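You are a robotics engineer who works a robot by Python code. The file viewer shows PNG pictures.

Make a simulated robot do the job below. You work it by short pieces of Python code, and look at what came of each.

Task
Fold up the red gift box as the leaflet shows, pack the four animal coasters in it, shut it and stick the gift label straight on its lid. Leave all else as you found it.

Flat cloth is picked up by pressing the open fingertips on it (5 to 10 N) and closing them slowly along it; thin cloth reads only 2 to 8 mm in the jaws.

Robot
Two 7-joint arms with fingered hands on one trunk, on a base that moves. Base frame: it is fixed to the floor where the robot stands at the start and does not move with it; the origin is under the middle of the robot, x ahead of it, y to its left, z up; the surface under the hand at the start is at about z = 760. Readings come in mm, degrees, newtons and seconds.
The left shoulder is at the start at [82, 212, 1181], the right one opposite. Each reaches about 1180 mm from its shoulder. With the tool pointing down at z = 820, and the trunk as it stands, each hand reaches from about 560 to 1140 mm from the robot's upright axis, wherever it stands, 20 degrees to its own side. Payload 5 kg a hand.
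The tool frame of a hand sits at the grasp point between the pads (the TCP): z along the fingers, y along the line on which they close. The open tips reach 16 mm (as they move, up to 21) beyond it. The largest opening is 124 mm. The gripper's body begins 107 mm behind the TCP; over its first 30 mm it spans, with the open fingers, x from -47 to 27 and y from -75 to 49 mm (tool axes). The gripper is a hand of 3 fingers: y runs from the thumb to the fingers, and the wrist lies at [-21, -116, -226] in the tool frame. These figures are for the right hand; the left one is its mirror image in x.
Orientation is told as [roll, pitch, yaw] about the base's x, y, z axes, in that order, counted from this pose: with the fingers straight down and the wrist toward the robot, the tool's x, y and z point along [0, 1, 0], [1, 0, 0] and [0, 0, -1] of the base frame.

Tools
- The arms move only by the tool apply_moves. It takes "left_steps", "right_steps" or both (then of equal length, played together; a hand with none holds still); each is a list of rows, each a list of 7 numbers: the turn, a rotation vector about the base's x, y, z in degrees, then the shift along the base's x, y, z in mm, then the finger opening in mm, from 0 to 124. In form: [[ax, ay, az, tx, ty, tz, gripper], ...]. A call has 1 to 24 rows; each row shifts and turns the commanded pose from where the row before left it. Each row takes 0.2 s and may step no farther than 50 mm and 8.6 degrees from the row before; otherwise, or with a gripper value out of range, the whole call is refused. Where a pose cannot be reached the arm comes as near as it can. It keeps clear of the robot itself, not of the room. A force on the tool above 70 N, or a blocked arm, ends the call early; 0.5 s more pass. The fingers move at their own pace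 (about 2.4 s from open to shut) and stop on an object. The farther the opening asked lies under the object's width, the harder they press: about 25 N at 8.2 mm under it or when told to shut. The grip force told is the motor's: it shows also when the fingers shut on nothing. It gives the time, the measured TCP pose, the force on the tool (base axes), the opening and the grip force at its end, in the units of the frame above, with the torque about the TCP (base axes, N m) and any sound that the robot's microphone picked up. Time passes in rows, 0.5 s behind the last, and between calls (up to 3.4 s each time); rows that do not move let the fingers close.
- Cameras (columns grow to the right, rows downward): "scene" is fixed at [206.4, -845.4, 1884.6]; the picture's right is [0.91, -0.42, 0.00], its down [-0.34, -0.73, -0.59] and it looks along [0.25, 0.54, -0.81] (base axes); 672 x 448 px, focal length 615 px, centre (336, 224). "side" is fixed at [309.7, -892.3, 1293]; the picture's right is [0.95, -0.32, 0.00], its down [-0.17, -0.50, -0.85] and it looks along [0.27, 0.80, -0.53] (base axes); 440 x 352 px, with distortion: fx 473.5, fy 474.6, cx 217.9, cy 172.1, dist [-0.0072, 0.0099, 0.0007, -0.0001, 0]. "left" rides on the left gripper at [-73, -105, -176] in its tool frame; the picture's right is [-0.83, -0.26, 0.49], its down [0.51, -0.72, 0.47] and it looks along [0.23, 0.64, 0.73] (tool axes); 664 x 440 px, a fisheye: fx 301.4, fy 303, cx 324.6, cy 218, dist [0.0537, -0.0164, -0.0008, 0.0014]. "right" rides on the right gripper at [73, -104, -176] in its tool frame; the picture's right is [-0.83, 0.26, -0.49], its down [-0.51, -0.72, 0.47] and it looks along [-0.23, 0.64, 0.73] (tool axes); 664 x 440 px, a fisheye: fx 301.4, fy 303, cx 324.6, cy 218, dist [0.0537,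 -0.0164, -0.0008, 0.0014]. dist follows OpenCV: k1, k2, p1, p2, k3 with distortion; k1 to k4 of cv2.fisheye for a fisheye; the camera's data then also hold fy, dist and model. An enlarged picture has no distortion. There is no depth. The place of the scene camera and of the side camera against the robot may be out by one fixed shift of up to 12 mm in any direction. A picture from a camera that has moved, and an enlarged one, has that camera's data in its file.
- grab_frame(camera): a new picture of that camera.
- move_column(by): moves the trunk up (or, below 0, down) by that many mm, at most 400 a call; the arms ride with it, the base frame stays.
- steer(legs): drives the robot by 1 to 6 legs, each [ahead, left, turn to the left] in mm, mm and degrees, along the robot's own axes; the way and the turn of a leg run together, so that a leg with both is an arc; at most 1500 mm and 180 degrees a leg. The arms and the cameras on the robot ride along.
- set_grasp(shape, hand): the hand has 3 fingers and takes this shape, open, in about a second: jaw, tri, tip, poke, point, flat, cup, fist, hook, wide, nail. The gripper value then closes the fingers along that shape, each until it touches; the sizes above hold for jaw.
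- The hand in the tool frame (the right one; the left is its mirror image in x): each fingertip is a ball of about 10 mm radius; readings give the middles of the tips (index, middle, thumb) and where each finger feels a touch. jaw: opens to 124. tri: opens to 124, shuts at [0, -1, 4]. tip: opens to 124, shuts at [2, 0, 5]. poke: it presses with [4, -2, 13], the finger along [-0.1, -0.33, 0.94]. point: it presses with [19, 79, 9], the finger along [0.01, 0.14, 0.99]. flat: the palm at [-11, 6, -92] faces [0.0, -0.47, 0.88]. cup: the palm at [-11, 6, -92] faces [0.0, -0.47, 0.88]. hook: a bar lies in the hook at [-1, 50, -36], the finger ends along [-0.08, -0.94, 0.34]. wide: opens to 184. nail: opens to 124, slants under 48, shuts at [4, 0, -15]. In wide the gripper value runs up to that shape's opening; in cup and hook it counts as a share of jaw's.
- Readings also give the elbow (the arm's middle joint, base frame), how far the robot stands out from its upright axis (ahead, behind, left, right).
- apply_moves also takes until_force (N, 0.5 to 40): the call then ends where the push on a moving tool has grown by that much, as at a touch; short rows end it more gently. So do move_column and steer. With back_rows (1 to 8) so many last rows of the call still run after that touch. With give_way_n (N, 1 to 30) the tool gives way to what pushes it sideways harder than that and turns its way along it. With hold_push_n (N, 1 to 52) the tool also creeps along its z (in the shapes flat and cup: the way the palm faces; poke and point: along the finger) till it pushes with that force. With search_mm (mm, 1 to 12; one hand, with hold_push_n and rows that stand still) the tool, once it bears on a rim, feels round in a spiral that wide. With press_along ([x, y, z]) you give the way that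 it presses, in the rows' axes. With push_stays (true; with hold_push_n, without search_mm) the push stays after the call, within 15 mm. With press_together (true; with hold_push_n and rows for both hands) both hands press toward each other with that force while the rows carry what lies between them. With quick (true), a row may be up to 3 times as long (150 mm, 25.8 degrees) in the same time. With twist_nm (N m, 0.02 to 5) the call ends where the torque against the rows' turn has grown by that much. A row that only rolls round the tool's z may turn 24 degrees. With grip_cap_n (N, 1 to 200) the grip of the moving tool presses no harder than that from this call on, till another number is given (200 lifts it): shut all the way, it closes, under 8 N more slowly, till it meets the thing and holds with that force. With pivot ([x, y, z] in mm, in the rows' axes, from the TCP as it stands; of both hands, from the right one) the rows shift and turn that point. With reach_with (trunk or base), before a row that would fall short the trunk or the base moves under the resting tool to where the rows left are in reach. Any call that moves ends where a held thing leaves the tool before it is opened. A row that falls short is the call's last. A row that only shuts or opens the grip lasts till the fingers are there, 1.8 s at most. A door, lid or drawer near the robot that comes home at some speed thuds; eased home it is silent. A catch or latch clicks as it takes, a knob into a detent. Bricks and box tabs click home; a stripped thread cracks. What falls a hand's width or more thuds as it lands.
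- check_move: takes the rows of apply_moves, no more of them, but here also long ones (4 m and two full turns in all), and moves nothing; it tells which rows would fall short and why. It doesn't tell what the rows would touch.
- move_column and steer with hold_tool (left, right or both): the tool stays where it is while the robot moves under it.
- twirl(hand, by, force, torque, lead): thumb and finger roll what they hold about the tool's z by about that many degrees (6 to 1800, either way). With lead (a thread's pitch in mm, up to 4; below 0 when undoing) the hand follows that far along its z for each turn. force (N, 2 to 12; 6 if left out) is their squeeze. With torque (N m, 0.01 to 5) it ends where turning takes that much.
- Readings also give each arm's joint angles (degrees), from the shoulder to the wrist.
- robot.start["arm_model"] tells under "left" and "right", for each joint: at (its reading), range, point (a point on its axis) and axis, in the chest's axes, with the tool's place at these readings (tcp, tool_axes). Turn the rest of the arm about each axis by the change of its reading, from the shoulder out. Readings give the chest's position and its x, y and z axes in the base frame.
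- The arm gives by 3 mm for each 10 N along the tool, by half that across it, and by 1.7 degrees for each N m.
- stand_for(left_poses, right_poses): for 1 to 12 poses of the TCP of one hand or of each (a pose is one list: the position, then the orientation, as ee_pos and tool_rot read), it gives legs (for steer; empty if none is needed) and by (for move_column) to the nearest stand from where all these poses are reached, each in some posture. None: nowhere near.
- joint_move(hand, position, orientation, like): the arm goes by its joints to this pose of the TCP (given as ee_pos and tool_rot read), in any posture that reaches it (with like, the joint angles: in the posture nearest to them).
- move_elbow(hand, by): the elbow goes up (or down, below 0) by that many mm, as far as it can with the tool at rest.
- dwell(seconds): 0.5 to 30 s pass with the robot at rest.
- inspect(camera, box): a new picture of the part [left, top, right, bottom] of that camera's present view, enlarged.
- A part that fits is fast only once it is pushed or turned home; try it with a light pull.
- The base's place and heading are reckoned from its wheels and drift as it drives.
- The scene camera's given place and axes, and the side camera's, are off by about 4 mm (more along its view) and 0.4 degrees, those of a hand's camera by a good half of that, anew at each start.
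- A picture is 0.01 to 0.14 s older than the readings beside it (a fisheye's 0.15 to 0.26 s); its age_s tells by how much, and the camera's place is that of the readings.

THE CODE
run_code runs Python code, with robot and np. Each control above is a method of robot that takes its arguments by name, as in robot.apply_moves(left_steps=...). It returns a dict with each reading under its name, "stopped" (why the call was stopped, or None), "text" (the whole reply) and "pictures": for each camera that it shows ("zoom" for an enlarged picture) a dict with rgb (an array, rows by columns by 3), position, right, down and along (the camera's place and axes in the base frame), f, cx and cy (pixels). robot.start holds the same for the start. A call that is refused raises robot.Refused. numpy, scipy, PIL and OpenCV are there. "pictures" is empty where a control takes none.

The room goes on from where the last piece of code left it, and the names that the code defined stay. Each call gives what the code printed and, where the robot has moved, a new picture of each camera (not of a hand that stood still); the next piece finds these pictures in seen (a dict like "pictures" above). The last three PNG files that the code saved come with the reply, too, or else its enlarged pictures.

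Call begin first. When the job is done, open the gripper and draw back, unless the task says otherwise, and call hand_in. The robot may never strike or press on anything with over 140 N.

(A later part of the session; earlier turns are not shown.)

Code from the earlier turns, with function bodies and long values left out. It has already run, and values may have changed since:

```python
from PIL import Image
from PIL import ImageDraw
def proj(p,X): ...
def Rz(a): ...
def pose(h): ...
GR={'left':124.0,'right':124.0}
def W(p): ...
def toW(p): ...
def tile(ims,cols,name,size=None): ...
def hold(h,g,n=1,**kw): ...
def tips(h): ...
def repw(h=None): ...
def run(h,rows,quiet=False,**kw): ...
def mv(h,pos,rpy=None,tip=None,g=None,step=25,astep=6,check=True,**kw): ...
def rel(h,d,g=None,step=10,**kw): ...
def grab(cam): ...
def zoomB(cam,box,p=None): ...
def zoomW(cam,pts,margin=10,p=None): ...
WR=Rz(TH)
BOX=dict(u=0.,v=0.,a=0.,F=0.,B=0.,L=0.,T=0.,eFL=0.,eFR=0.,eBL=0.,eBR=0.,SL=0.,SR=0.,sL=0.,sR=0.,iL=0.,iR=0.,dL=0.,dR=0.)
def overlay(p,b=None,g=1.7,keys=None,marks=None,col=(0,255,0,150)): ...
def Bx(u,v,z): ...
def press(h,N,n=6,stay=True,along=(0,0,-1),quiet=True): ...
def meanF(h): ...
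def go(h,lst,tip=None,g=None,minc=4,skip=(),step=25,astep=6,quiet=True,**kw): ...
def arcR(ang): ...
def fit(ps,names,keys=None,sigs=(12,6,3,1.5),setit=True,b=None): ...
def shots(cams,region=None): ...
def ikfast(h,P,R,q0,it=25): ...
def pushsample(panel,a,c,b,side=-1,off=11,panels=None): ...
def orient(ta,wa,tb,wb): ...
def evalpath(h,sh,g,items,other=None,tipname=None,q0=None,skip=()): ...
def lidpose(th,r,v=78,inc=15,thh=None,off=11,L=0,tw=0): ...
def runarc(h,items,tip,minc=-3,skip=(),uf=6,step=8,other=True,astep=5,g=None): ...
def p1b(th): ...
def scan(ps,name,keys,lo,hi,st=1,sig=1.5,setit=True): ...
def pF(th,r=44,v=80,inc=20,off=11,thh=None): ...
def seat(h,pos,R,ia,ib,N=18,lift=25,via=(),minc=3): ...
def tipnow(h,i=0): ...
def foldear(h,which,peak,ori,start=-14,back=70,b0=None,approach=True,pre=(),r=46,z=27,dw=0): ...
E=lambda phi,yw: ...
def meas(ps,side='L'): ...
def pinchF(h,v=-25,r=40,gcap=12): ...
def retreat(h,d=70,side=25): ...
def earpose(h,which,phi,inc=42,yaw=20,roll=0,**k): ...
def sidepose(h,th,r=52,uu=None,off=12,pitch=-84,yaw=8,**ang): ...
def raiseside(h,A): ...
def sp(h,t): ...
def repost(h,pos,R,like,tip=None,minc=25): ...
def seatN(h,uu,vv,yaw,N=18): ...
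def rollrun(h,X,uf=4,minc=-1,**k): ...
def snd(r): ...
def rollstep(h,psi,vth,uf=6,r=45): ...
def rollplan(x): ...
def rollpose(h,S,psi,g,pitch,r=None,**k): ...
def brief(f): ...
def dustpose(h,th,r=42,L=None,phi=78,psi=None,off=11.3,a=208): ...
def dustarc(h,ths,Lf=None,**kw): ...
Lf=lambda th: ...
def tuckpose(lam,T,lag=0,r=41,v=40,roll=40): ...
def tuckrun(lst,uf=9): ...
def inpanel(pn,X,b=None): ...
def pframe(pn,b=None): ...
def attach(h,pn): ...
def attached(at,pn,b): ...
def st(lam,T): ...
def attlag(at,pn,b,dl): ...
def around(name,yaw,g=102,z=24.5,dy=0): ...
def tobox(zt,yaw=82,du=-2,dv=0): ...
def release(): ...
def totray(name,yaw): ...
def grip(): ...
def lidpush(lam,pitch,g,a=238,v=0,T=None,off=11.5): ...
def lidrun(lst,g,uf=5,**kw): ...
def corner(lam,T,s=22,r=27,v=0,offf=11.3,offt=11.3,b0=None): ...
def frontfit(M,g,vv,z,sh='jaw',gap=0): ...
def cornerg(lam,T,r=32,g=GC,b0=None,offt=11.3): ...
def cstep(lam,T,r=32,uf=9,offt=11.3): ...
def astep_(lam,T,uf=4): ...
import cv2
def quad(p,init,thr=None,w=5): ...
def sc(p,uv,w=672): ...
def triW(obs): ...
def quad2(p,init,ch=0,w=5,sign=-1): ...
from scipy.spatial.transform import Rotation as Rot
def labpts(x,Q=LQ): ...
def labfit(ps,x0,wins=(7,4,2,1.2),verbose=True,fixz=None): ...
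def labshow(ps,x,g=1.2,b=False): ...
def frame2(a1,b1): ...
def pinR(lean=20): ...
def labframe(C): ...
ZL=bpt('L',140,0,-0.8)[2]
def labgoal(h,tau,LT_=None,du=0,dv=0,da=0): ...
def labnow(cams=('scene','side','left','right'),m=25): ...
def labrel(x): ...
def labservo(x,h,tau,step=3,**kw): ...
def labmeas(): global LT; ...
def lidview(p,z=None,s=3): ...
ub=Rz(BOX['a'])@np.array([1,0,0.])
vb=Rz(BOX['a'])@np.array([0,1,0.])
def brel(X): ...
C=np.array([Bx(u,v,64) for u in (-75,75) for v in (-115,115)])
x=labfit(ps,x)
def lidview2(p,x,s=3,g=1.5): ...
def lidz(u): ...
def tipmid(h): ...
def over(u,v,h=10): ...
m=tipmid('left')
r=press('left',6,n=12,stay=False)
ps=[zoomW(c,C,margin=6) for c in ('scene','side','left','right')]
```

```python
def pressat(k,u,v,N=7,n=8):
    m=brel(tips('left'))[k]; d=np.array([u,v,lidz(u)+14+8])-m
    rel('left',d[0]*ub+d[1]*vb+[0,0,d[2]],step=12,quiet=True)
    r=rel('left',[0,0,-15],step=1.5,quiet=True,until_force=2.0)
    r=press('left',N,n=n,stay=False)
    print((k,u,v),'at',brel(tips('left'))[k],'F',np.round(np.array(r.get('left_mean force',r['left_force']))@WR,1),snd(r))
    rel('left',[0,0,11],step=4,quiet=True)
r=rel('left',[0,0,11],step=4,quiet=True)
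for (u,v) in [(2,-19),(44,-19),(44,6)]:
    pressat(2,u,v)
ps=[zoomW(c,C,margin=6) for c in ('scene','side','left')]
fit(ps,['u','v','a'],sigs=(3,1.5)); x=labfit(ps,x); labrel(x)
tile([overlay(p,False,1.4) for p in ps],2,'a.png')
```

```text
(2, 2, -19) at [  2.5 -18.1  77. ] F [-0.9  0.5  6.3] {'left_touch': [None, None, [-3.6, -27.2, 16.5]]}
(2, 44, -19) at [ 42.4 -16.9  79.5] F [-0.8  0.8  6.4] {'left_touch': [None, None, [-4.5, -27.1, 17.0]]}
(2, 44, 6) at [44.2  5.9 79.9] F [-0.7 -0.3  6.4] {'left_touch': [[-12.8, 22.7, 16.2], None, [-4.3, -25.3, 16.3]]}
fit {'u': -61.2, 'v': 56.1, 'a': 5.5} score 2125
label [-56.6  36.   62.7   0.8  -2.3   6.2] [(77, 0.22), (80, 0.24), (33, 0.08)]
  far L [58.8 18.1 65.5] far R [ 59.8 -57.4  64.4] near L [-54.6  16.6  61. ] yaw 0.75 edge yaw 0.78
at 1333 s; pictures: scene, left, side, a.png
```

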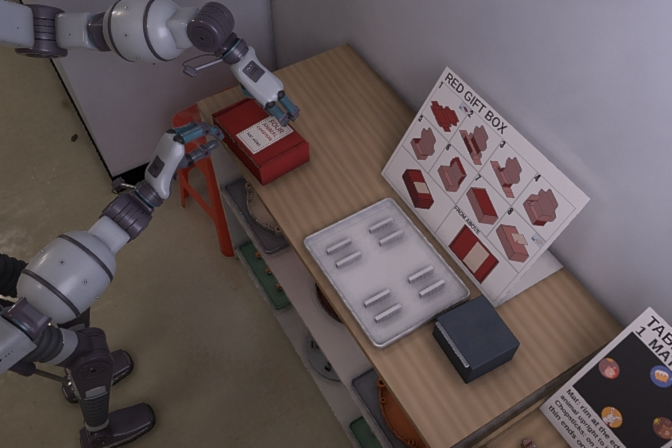

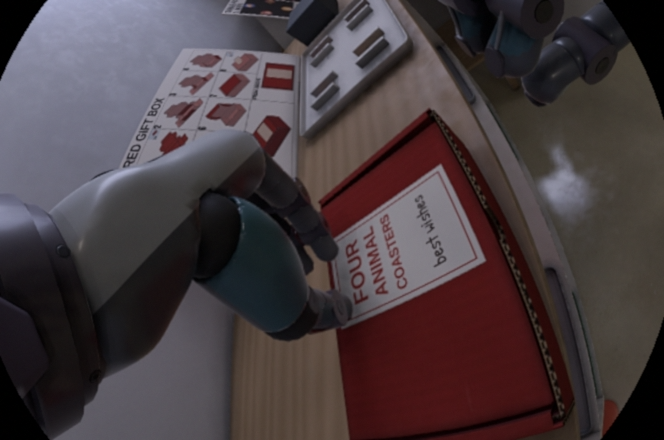

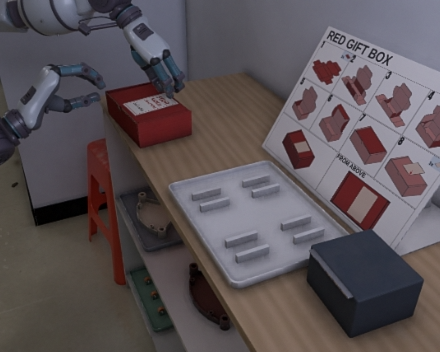

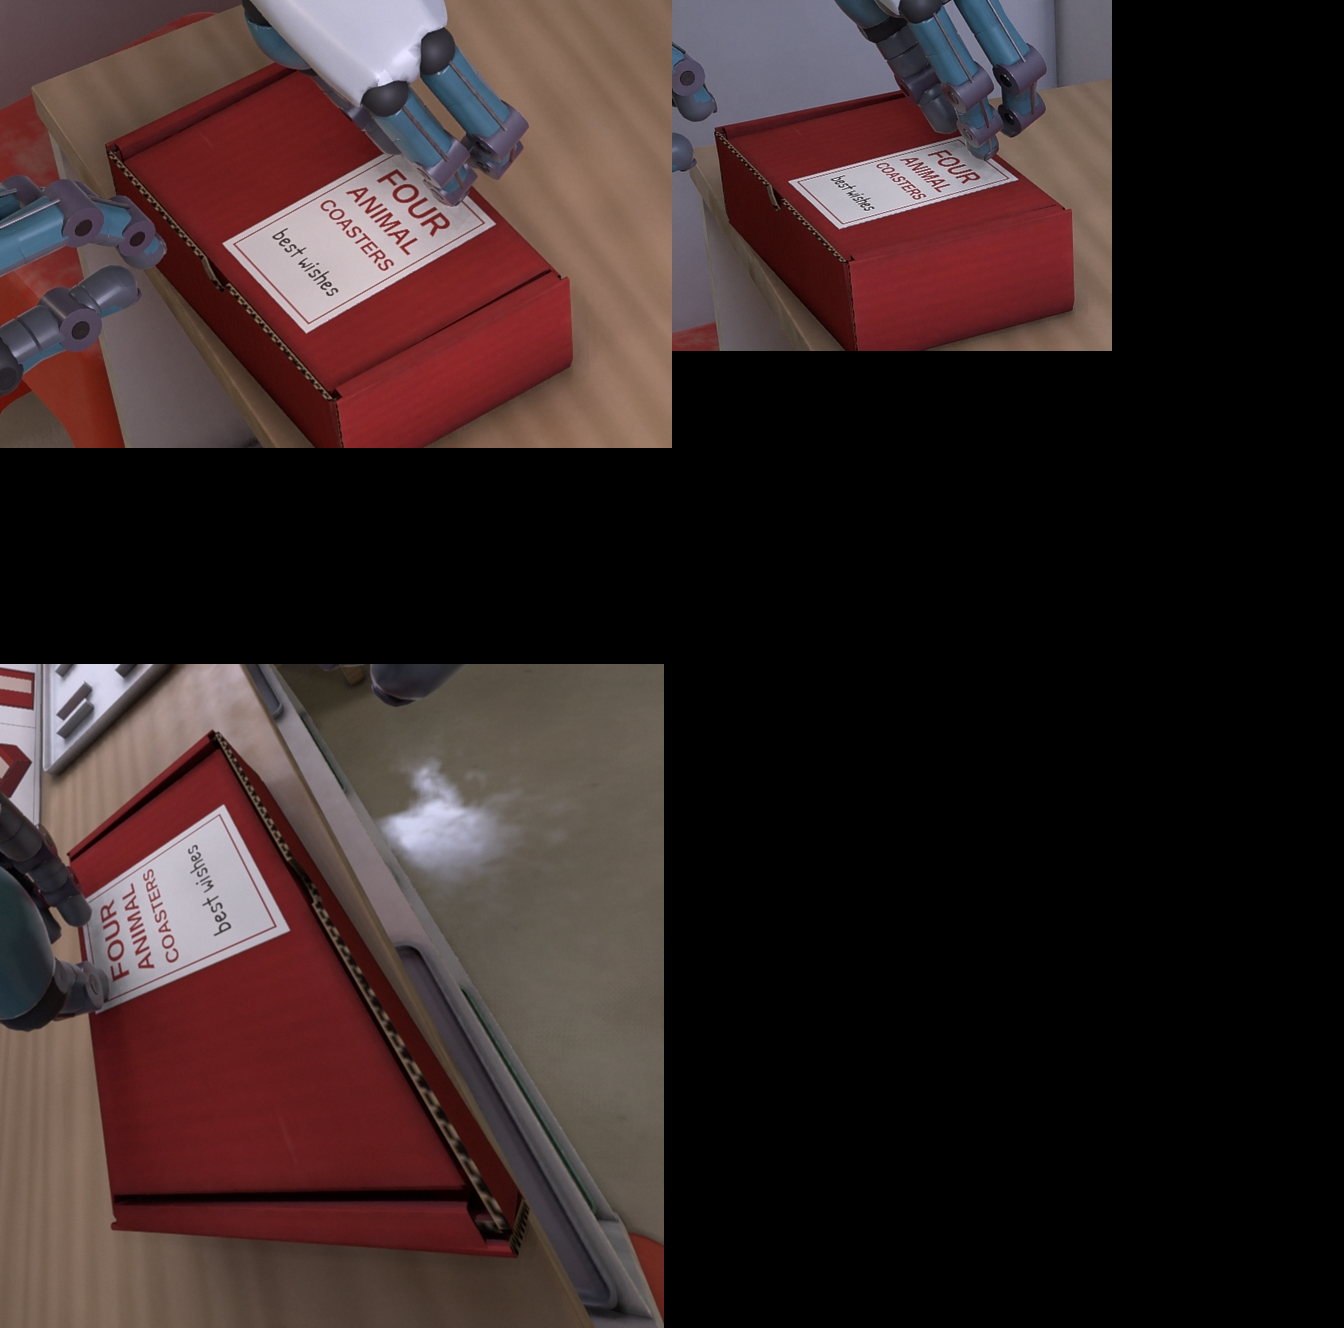

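```python
P,R=pose('right')
r=rel('right',[-70,-90,40],step=25,quiet=True); repw('right')
for (u,v) in [(2,6),(-40,6),(-40,-19)]:
    pressat(2,u,v)
# tilt so that the index is the lowest tip
rv=WR@(ub*3.5)
r=run('left',[list(map(float,[*rv,0,0,4,GR['left']]))],quiet=True); print(brel(tips('left')))
```

```text
right W [-257.4  -67.1  167.2] rpy [  3.4 -74.3   7.2] F [-0.6  0.3  0.2] w 12.4 ff 0.1 jaw 
   tips [[-250.3, -56.8, 180.4], [-245.8, -81.5, 180.8], [-258.0, -66.5, 150.6]] elb [-898. -320.  149.] q [-14  17 -22 127  36  26 -37]
(2, 2, 6) at [ 1.5  4.9 77.8] F [-0.4 -0.3  6.2] {'left_touch': [[-14.1, 22.1, 15.9], None, [-3.9, -27.2, 15.9]]}
(2, -40, 6) at [-39.8   3.1  76.4] F [-0.7  0.4  6.5] {'left_touch': [None, None, [-4.7, -26.5, 17.5]]}
(2, -40, -19) at [-40.  -19.4  77.2] F [-1.6 -0.4  6.7] {'left_touch': [None, None, [-6.1, -26.7, 17.0]]}
[[-40.  -66.6  87.2]
 [-18.5 -62.3  96.1]
 [-40.1 -21.5  90. ]]
at 1354 s; pictures: scene, right, left, side
```

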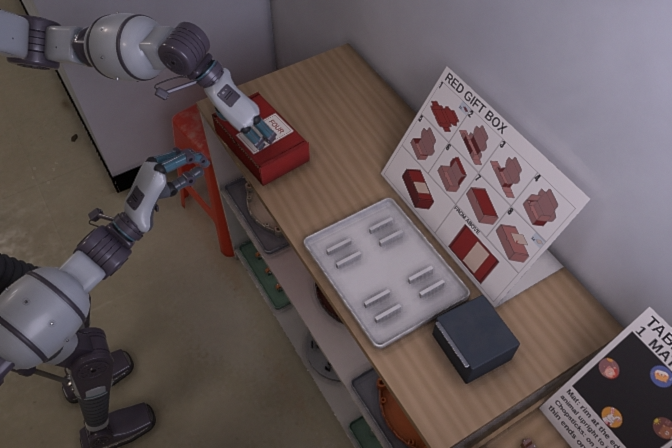

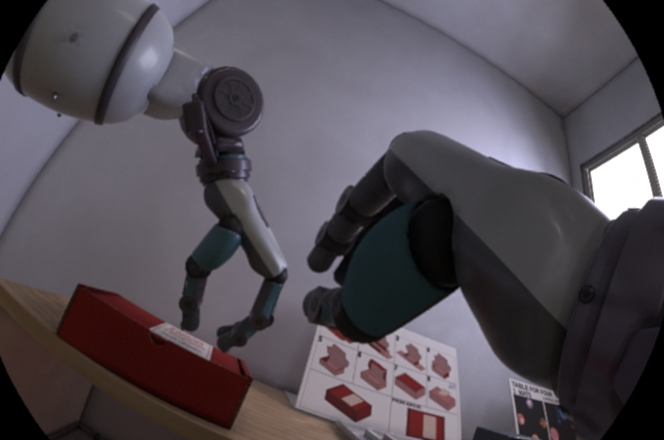

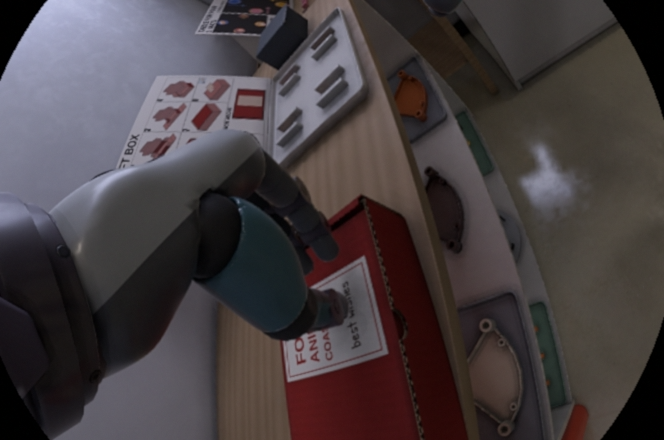

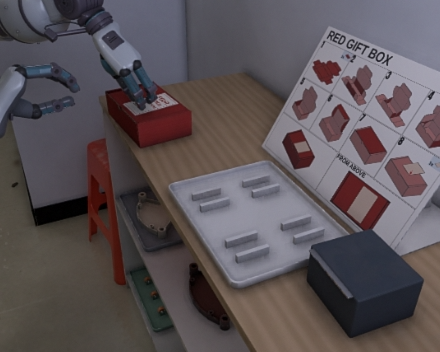

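```python
for (u,v) in [(-41,-47),(2,-47),(45,-47)]:
    pressat(0,u,v)
pressat(0,2,-20,N=10,n=12)
r=rel('left',[0,0,75],step=20,quiet=True); repw('left')
ps=[zoomW(c,C,margin=6) for c in ('scene','side','left','right')]
fit(ps[:3],['u','v','a','B','L','F'],sigs=(3,1.5)); x=labfit(ps[:3],x); labrel(x)
tile([overlay(p,False,1.4) for p in ps],2,'a.png')
```

```text
(0, -41, -47) at [-40.  -46.6  74.5] F [1.3 0.1 6.6] {'left_touch': [[-14.3, 22.6, 16.0], None, None]}
(0, 2, -47) at [  1.  -47.   74.6] F [-0.5 -0.2  6.2] {'left_touch': [[-14.0, 22.4, 16.4], None, None]}
(0, 45, -47) at [ 45.2 -45.8  77.7] F [0.9 0.2 6.4] {'left_touch': [[-14.2, 21.7, 15.8], None, None]}
(0, 2, -20) at [  2.5 -20.2  77.5] F [1.5 0.9 9.5] {'left_touch': [[-12.5, 22.4, 16.9], None, None]}
left W [-58.1  56.4 164.3] rpy [ 19.9  -0.6 -74.9] F [-0.4  0.2 -0.5] w 23.6 ff 0.1 jaw 
   tips [[-57.6, 34.1, 157.0], [-37.9, 40.0, 165.8], [-63.3, 78.6, 160.0]] elb [-409.  485.  245.] q [ 53  38 -43 117  50 -69 -26]
fit {'u': -61.4, 'v': 55.7, 'a': 5.4, 'B': 90.3, 'L': 91.6, 'F': 89.9} score 2476
label [-56.5  36.   62.8   0.8  -2.6   6.3] [(96, 0.31), (96, 0.28), (74, 0.36)]
  far L [59.1 18.5 65.9] far R [ 60.3 -57.   64.8] near L [-54.2  16.8  60.7] yaw 0.84 edge yaw 0.88
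at 1380 s; pictures: scene, left, side, a.png
```

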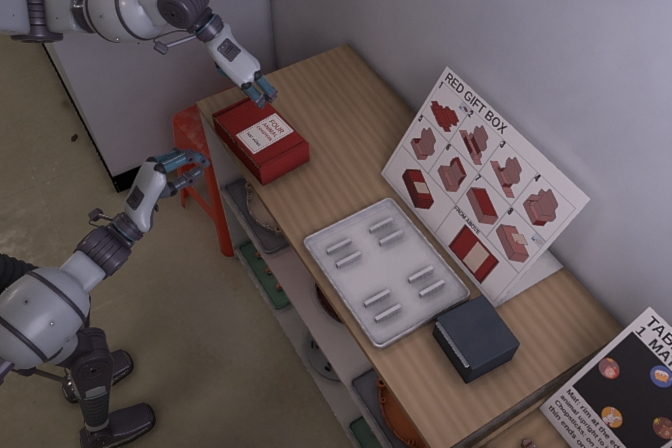

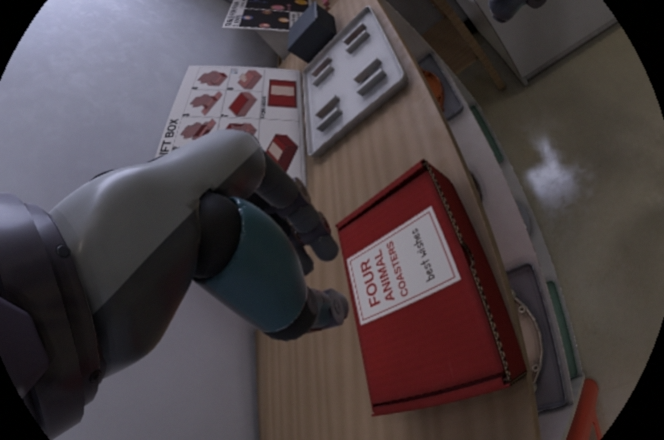

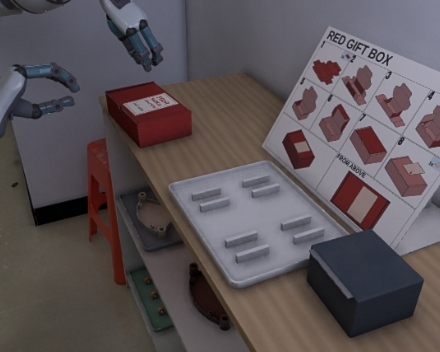

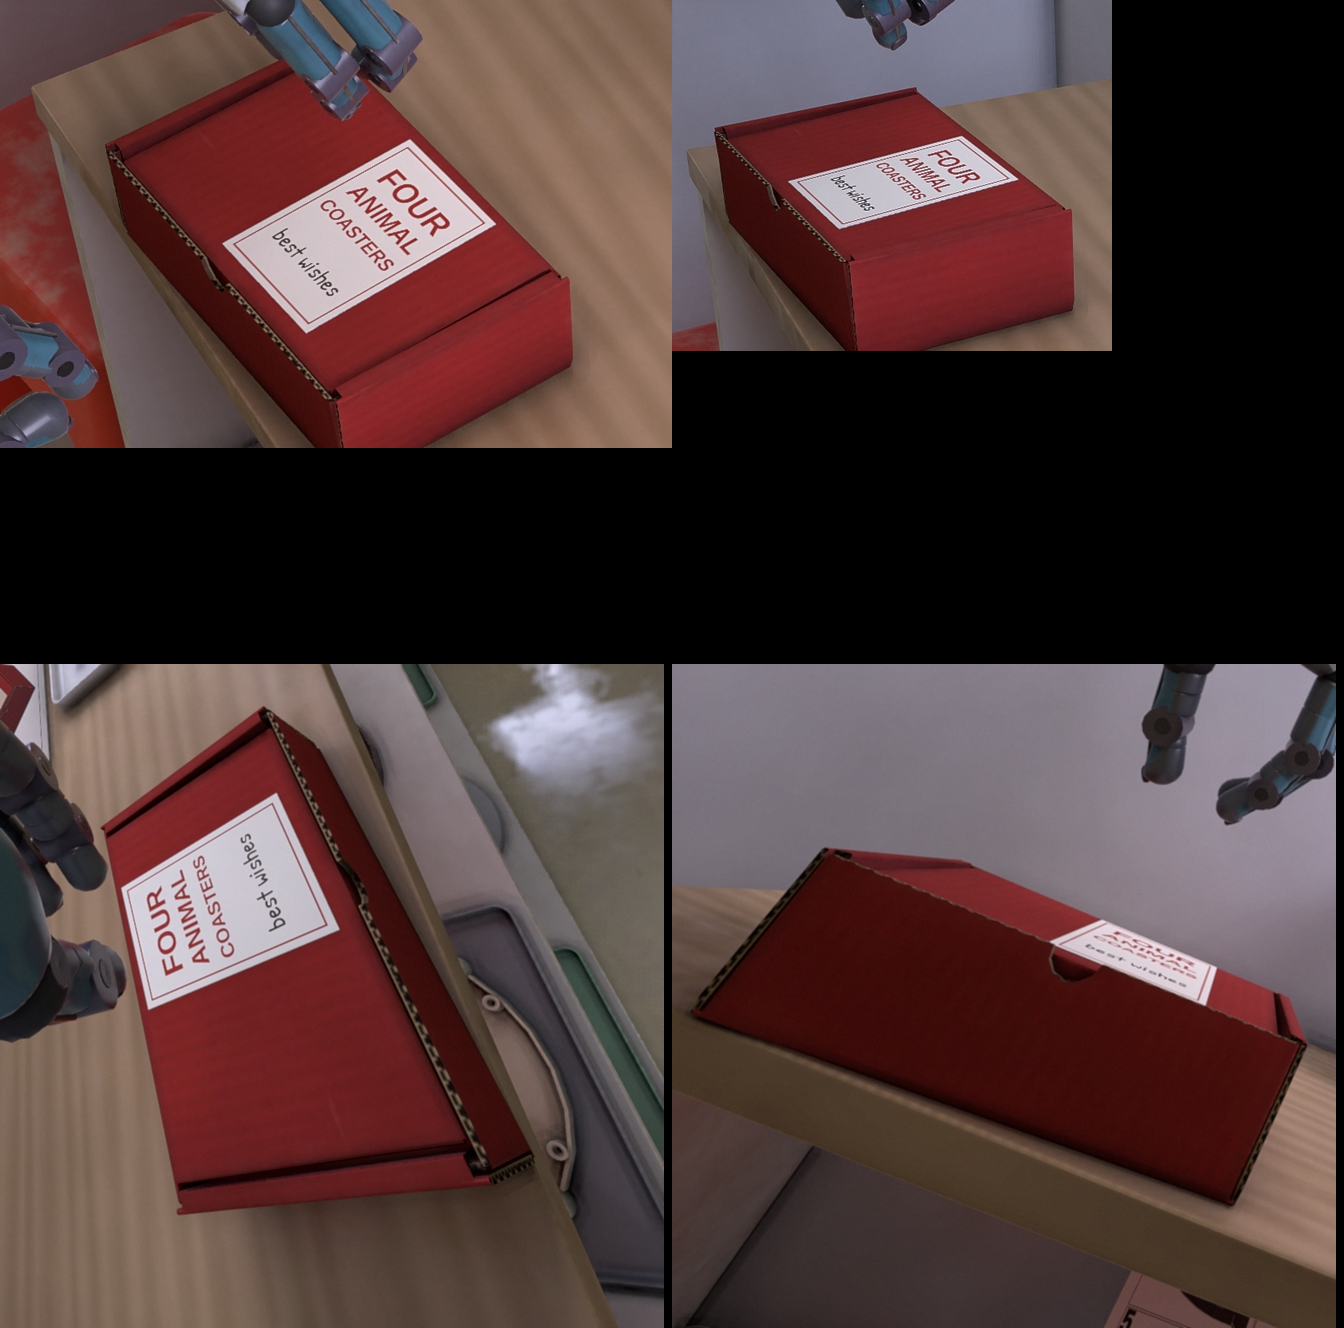

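```python
p1=zoomB('scene',[470,195,570,275]); p2=zoomB('side',[370,140,440,205])
def enh(p,w=900):
    a=p['rgb'].astype(float); a=(a-a.min())/(np.percentile(a,99.5)-a.min())
    im=Image.fromarray((np.clip(a,0,1)*255).astype(np.uint8)); return im.resize((w,int(w*im.height/im.width)),Image.BICUBIC)
tile([enh(p1),enh(p2)],2,'a.png')
```

```text
at 1380 s; pictures: a.png
```

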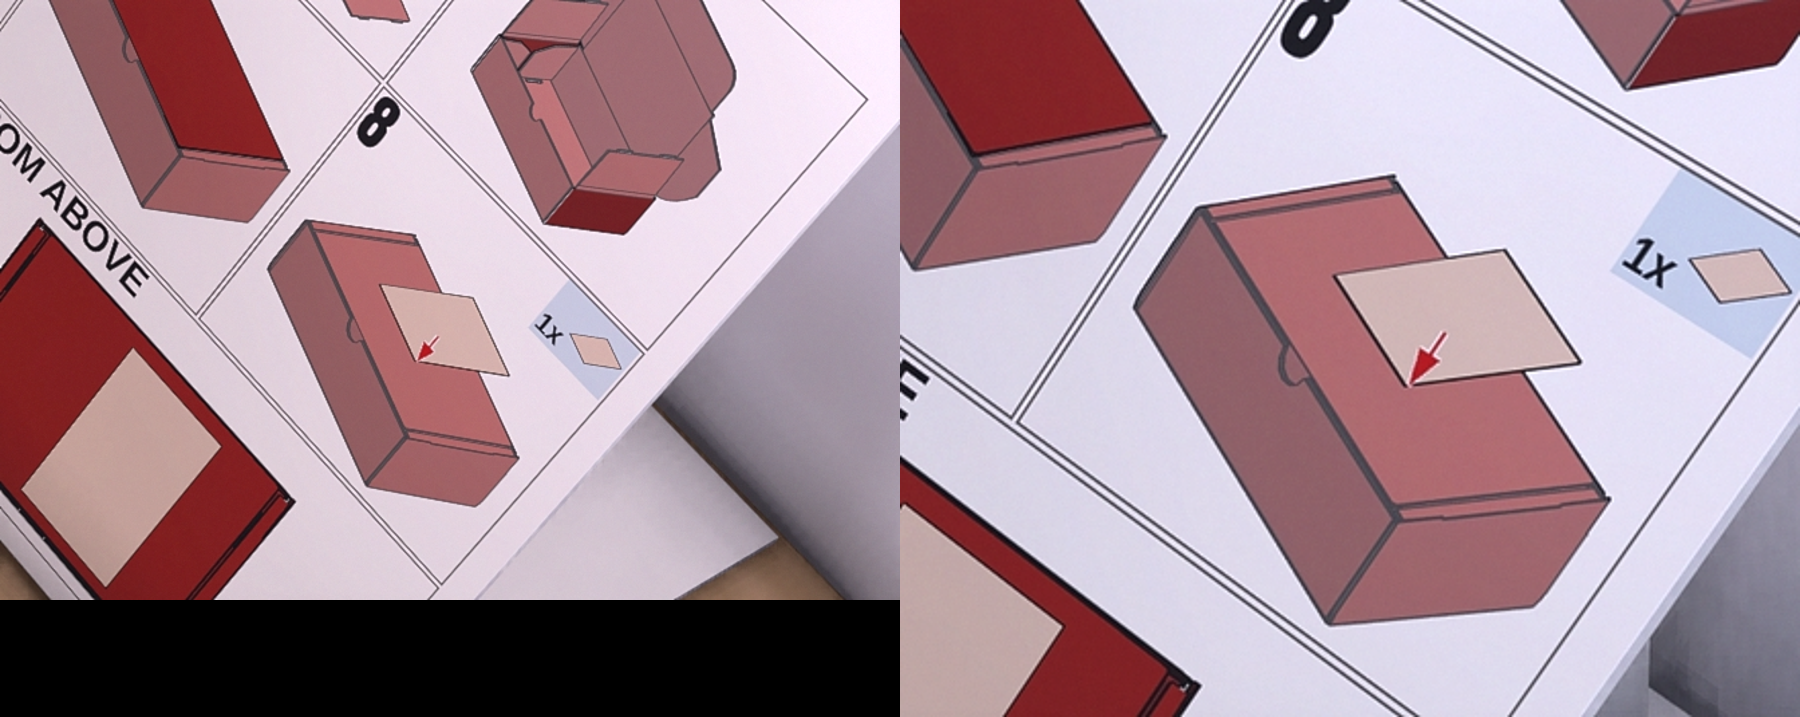

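```python
a=robot.start['pictures']['scene']['rgb']; b=grab('scene')['rgb']
d=np.abs(a.astype(float)/a.mean()-b.astype(float)/b.mean()).max(2)
ims=[Image.fromarray(a),Image.fromarray(b),Image.fromarray(np.clip(d*300,0,255).astype(np.uint8)).convert('RGB')]
a2=robot.start['pictures']['side']['rgb']; b2=grab('side')['rgb']
ims.append(Image.fromarray(np.hstack([a2,b2])).resize((672,269)))
tile(ims,2,'a.png')
print([np.round(Bx(u,v,0),1) for u in (-67.5,67.5) for v in (-108.6,108.6)])
```

```text
[array([-118.4,  -58.8,    0. ]), array([-138.9,  157.4,    0. ]), array([ 16., -46.,   0.]), array([ -4.5, 170.2,   0. ])]
at 1380 s; pictures: a.png
```

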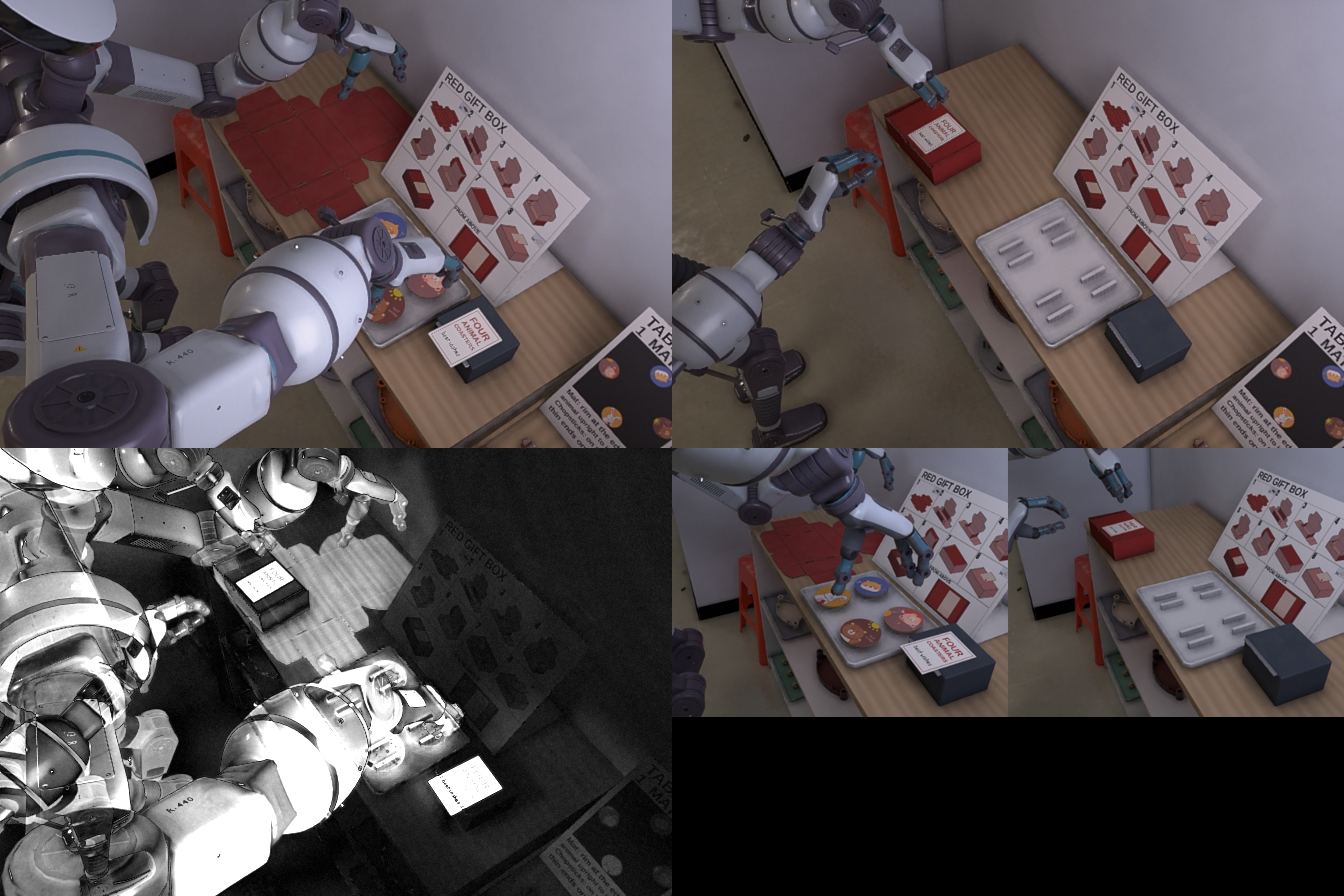

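```python
r=hold('left',80,n=6); T=brel(tips('left')); print(T)
dv=T[2]-T[1]; ang=np.degrees(np.arctan2(-dv[0],dv[1])); print('tips line angle',ang)
P,R=pose('left'); Rw=WR.T@R
Rn=Rz(-ang)@Rw
tm=Rw.T@((np.array(tips('left'))[1]+np.array(tips('left'))[2])/2-toW(P)); print(tm)
```

```text
[[  4.8 -49.5 157.3]
 [ 28.3 -45.6 166. ]
 [ -2.8  51.2 160.1]]
tips line angle 17.81122469632777
[ 8.5 -0.5  4.3]
at 1382 s; pictures: scene, left, side
```

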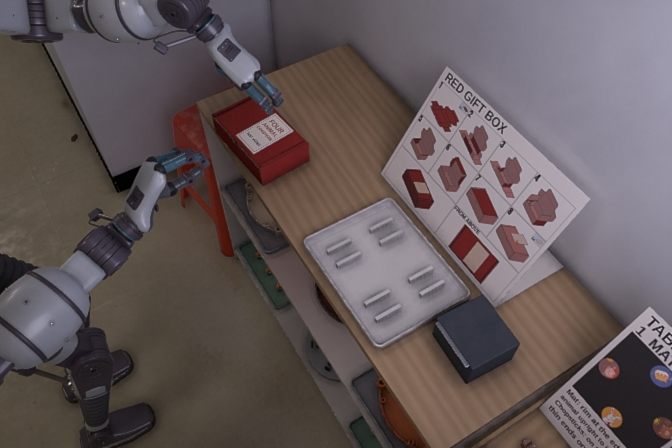

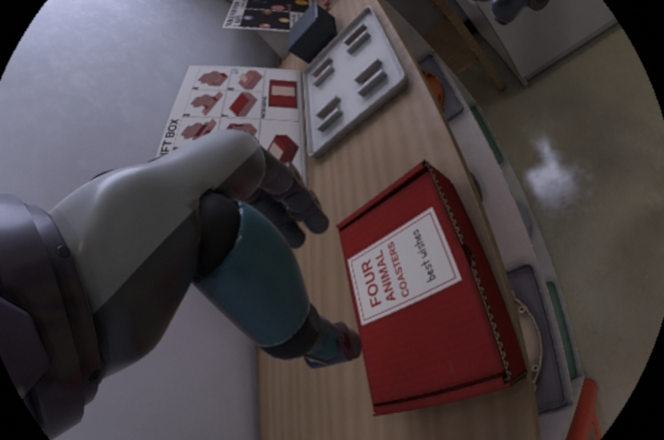

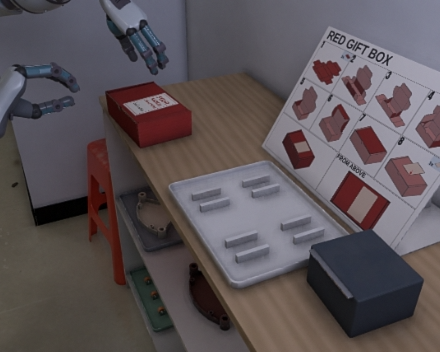

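```python
Rb=WR@Rn
r=go('left',[(Bx(-100,0,160),Rb),(Bx(-97,0,36),Rb)],tip=tm,g=80,minc=4,until_force=6)
repw('left'); print(brel(tips('left')))
ps=[zoomW(c,C,margin=25) for c in ('scene','side','left','right')]
tile([overlay(p,False,1.4) for p in ps],2,'a.png')
```

```text
left W [-168.3   49.7   38.7] rpy [ 20.2  -0.9 -92.7] F [ 0.8  0.9 -0.2] w 81.2 ff 0.0 jaw 
   tips [[-177.9, 0.3, 31.9], [-154.1, -0.9, 40.6], [-163.6, 100.3, 34.5]] elb [-485.  523.  223.] q [ 42  43 -49 119  55 -56 -46]
[[-121.2  -44.2   31.9]
 [ -97.6  -47.6   40.6]
 [ -97.5   54.    34.5]]
at 1392 s; pictures: scene, left, side, a.png
```

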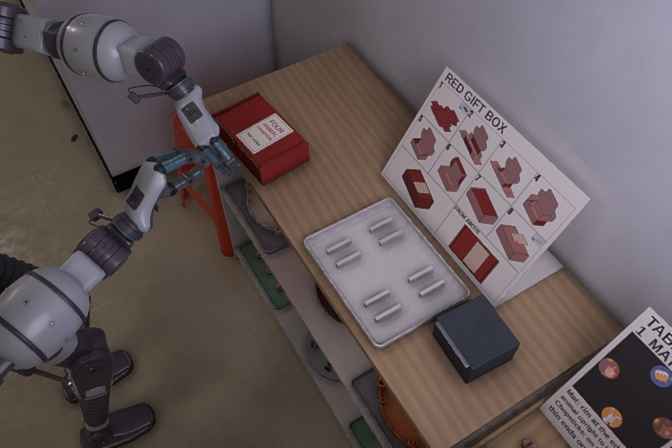

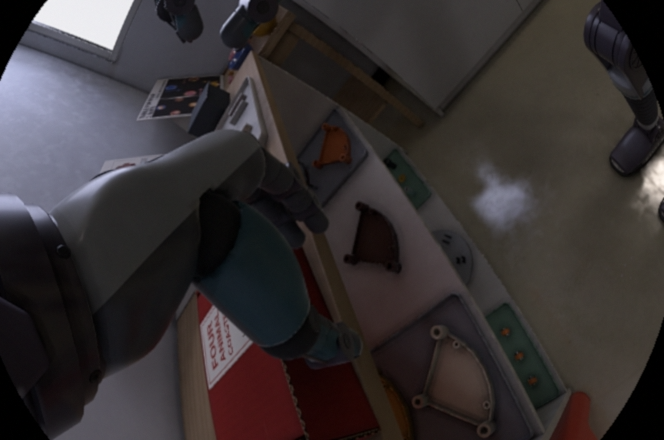

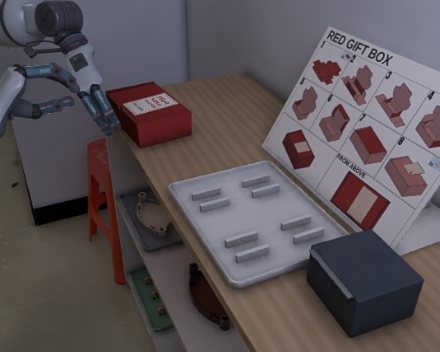

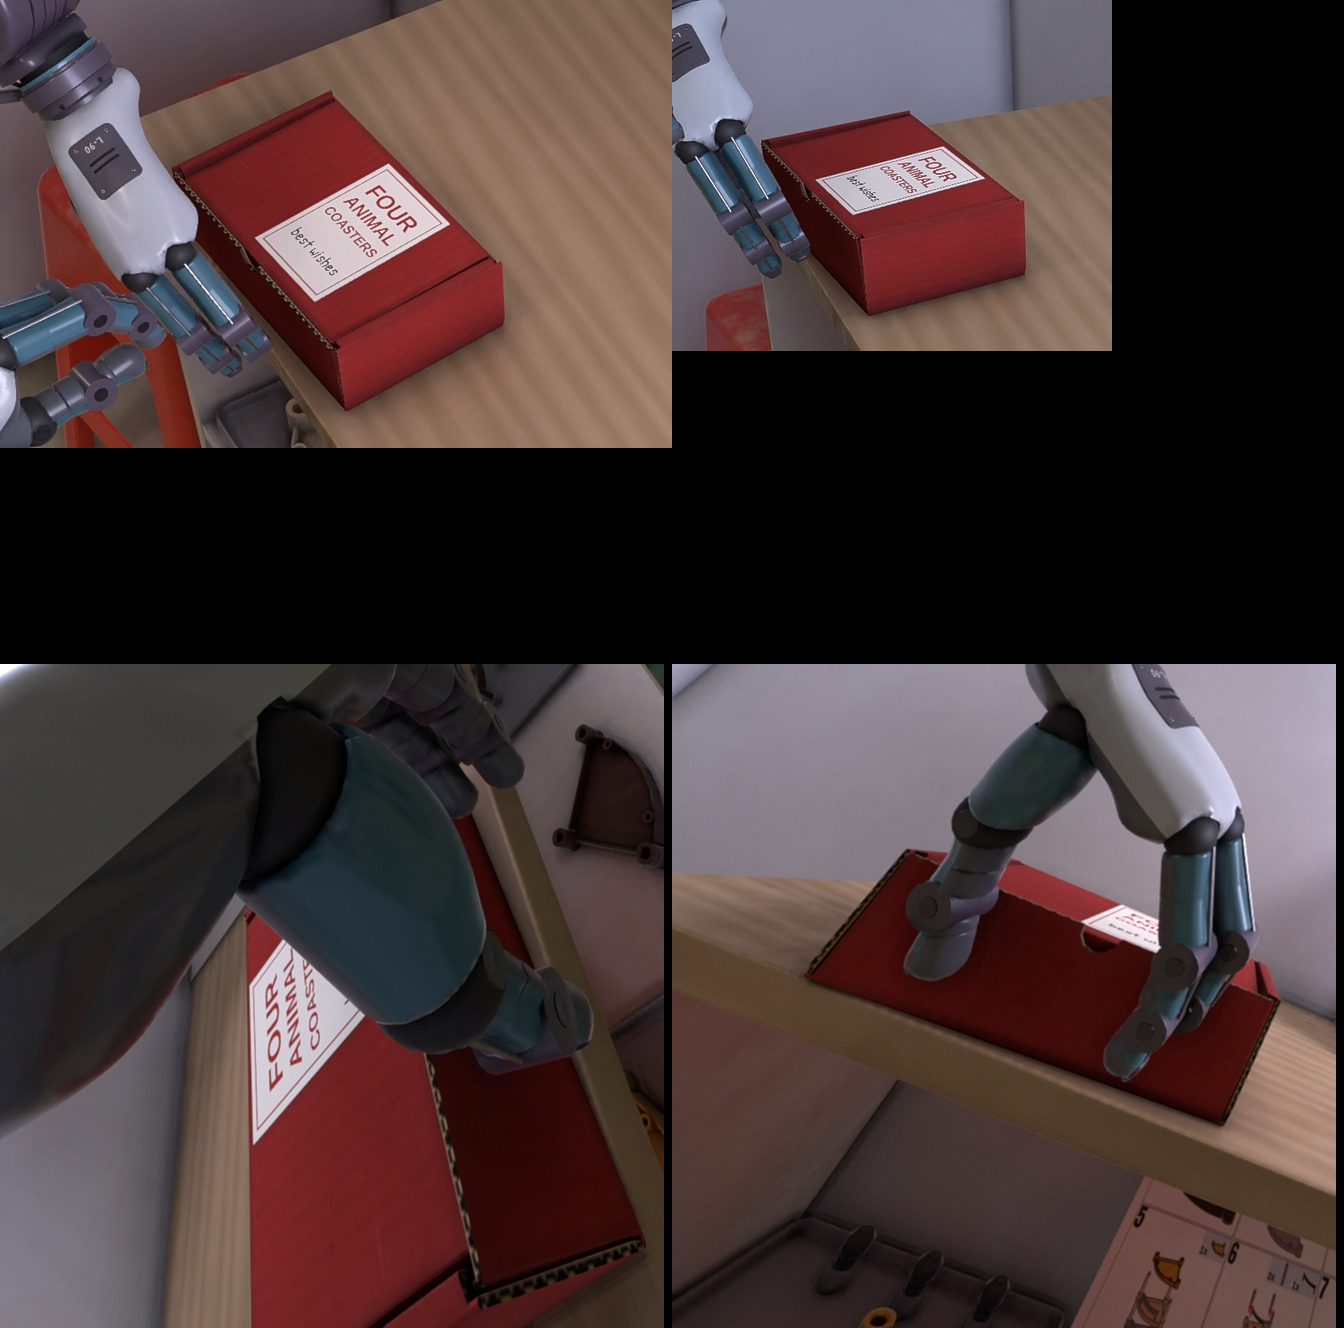

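```python
p0=Bx(-79,0,36)
r=mv('left',p0,Rb,tip=tm,g=80,step=4,quiet=True,until_force=4); print(r['stopped'])
Rb2=WR@Rz(-5.0)@Rn
r=mv('left',p0+[52,-22,0],Rb2,tip=tm,g=80,step=3.5,quiet=True,until_force=4); print(r['stopped'],snd(r)); repw('left')
r=rel('left',[-25,0,5],step=6,quiet=True)
r=rel('left',[-10,0,130],step=25,quiet=True); repw('left')
old=dict(BOX); BOX['u']+=52; BOX['v']-=27; BOX['a']-=5
C=np.array([Bx(u,v,z) for u in (-75,75) for v in (-115,115) for z in (0,64)])
ps=[zoomW(c,C,margin=12) for c in ('scene','side','left','right')]
fit(ps,['u','v','a'],sigs=(8,4,2)); fit(ps[:2]+ps[3:],['u','v','a','B','L','F'],sigs=(3,1.5))
x=labfit(ps[:2],[*Bx(2.5,-20,62.8),0.8,-2.4,BOX['a']+0.8]); labrel(x)
tile([overlay(p,False,1.4,marks=labpts(x)) for p in ps],2,'a.png')
```

```text
None
None {'left_touch': [None, None, [7.2, -55.9, 14.8]]}
left W [-98.5  26.   37.7] rpy [ 20.3  -0.9 -97.4] F [ 0.5 -0.3 -0.3] w 81.2 ff 0.0 jaw 
   tips [[-112.1, -22.5, 30.9], [-88.4, -25.6, 39.6], [-91.1, 76.9, 33.1]] elb [-429.  482.  225.] q [ 50  38 -50 107  64 -58 -56]
left W [-134.    25.9  171. ] rpy [ 20.3  -1.  -97.5] F [-0.6  0.7 -0.3] w 80.9 ff 0.1 jaw 
   tips [[-147.7, -22.6, 164.3], [-124.1, -25.8, 173.0], [-126.5, 76.8, 166.3]] elb [-413.  503.  256.] q [ 54  41 -46 122  66 -68 -44]
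fit {'u': -9.2, 'v': 47.6, 'a': 0.9} score 2953
fit {'u': -8.8, 'v': 46.4, 'a': 0.7, 'B': 90.9, 'L': 89.4, 'F': 89.9} score 2426
label [-5.1 29.4 62.1  0.9 -2.4  1.4] [(95, 0.32), (96, 0.17)]
  far L [59.7 21.4 65. ] far R [ 60.7 -54.1  63.9] near L [-53.7  20.   60.3] yaw 0.72 edge yaw 0.76
at 1400 s; pictures: scene, left, side, a.png
```

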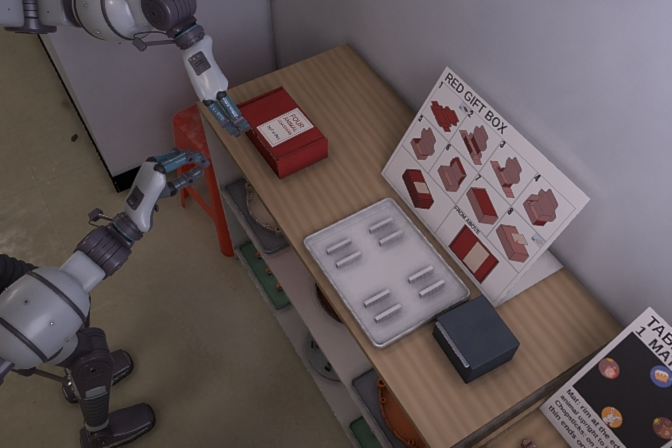

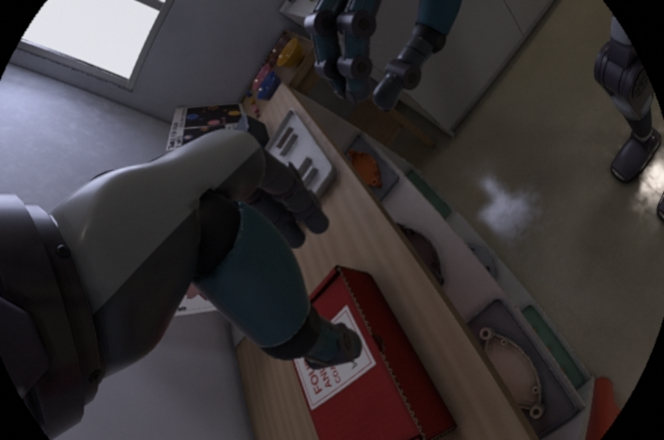

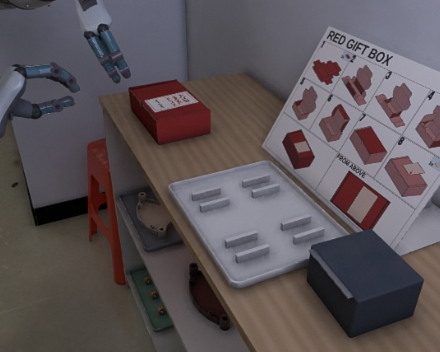

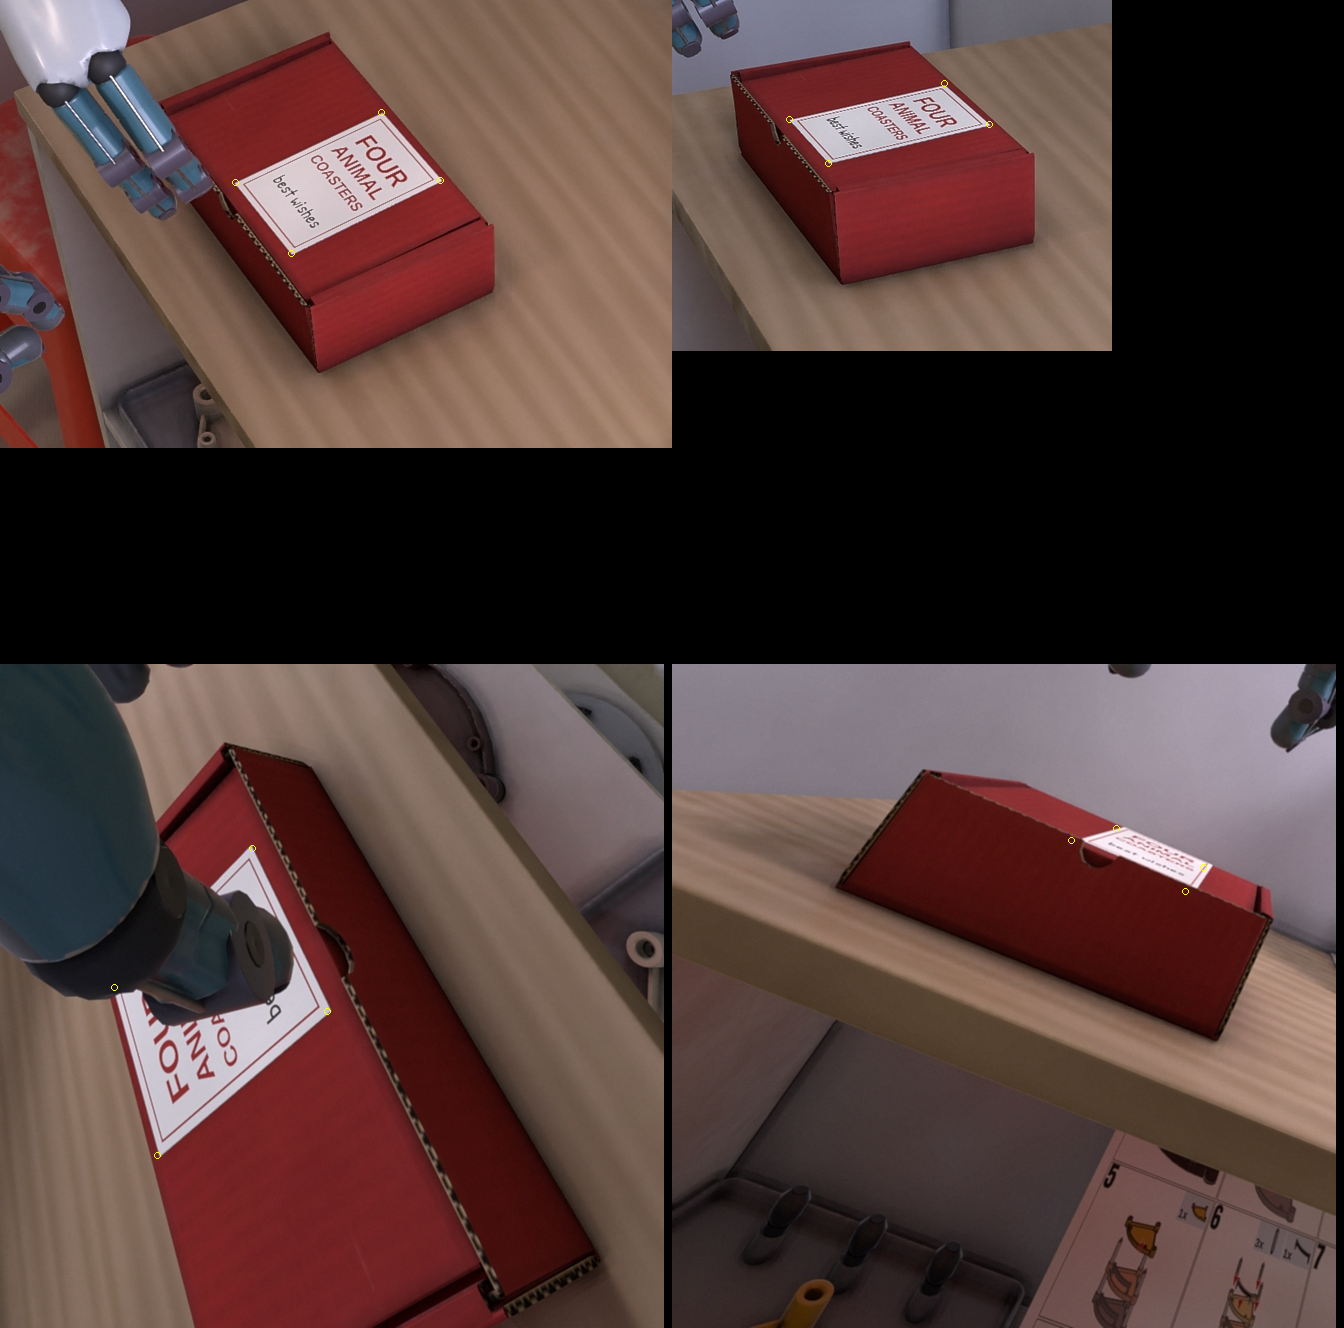

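```python
ub=Rz(BOX['a'])@np.array([1.,0,0]); vb=Rz(BOX['a'])@np.array([0,1.,0])
r=hold('left',24,n=6)
P,R=pose('left'); ti=(WR.T@R).T@(np.array(tips('left'))[0]-toW(P))
Rp2=WR@Rz(-5)@Rw
r=go('left',[(Bx(2,-18,130),Rp2),(Bx(2,-18,92),Rp2)],tip=ti,g=24,minc=4,until_force=6)
print(brel(tips('left')))
pressat(0,2,-18,N=14,n=14)
r=rel('left',[0,0,80],step=20,quiet=True)
ps=[zoomW(c,C,margin=12) for c in ('scene','side','left','right')]
fit(ps[:3],['u','v','a','B','L','F'],sigs=(3,1.5)); x=labfit(ps[:3],x); labrel(x)
tile([lidview2(p,x) for p in (ps[0],ps[2])]+[overlay(p,False,1.4) for p in (ps[1],ps[3])],2,'a.png')
```

```text
[[  1.2 -18.   93.5]
 [ 22.9 -16.7 100.7]
 [  1.6  26.1  95.6]]
(0, 2, -18) at [  3.7 -19.3  76.3] F [ 0.3  0.1 12.8] {'left_touch': [[-14.4, 22.3, 16.4], None, None]}
fit {'u': -9.0, 'v': 48.2, 'a': 0.8, 'B': 90.7, 'L': 90.9, 'F': 90.0} score 2698
label [-5.6 28.3 62.7  0.7 -2.3  1.7] [(85, 0.3), (96, 0.14), (49, 0.12)]
  far L [59.2 18.6 65.5] far R [ 60.4 -56.8  64.6] near L [-54.2  17.   60.9] yaw 0.85 edge yaw 0.88
at 1418 s; pictures: scene, left, side, a.png
```

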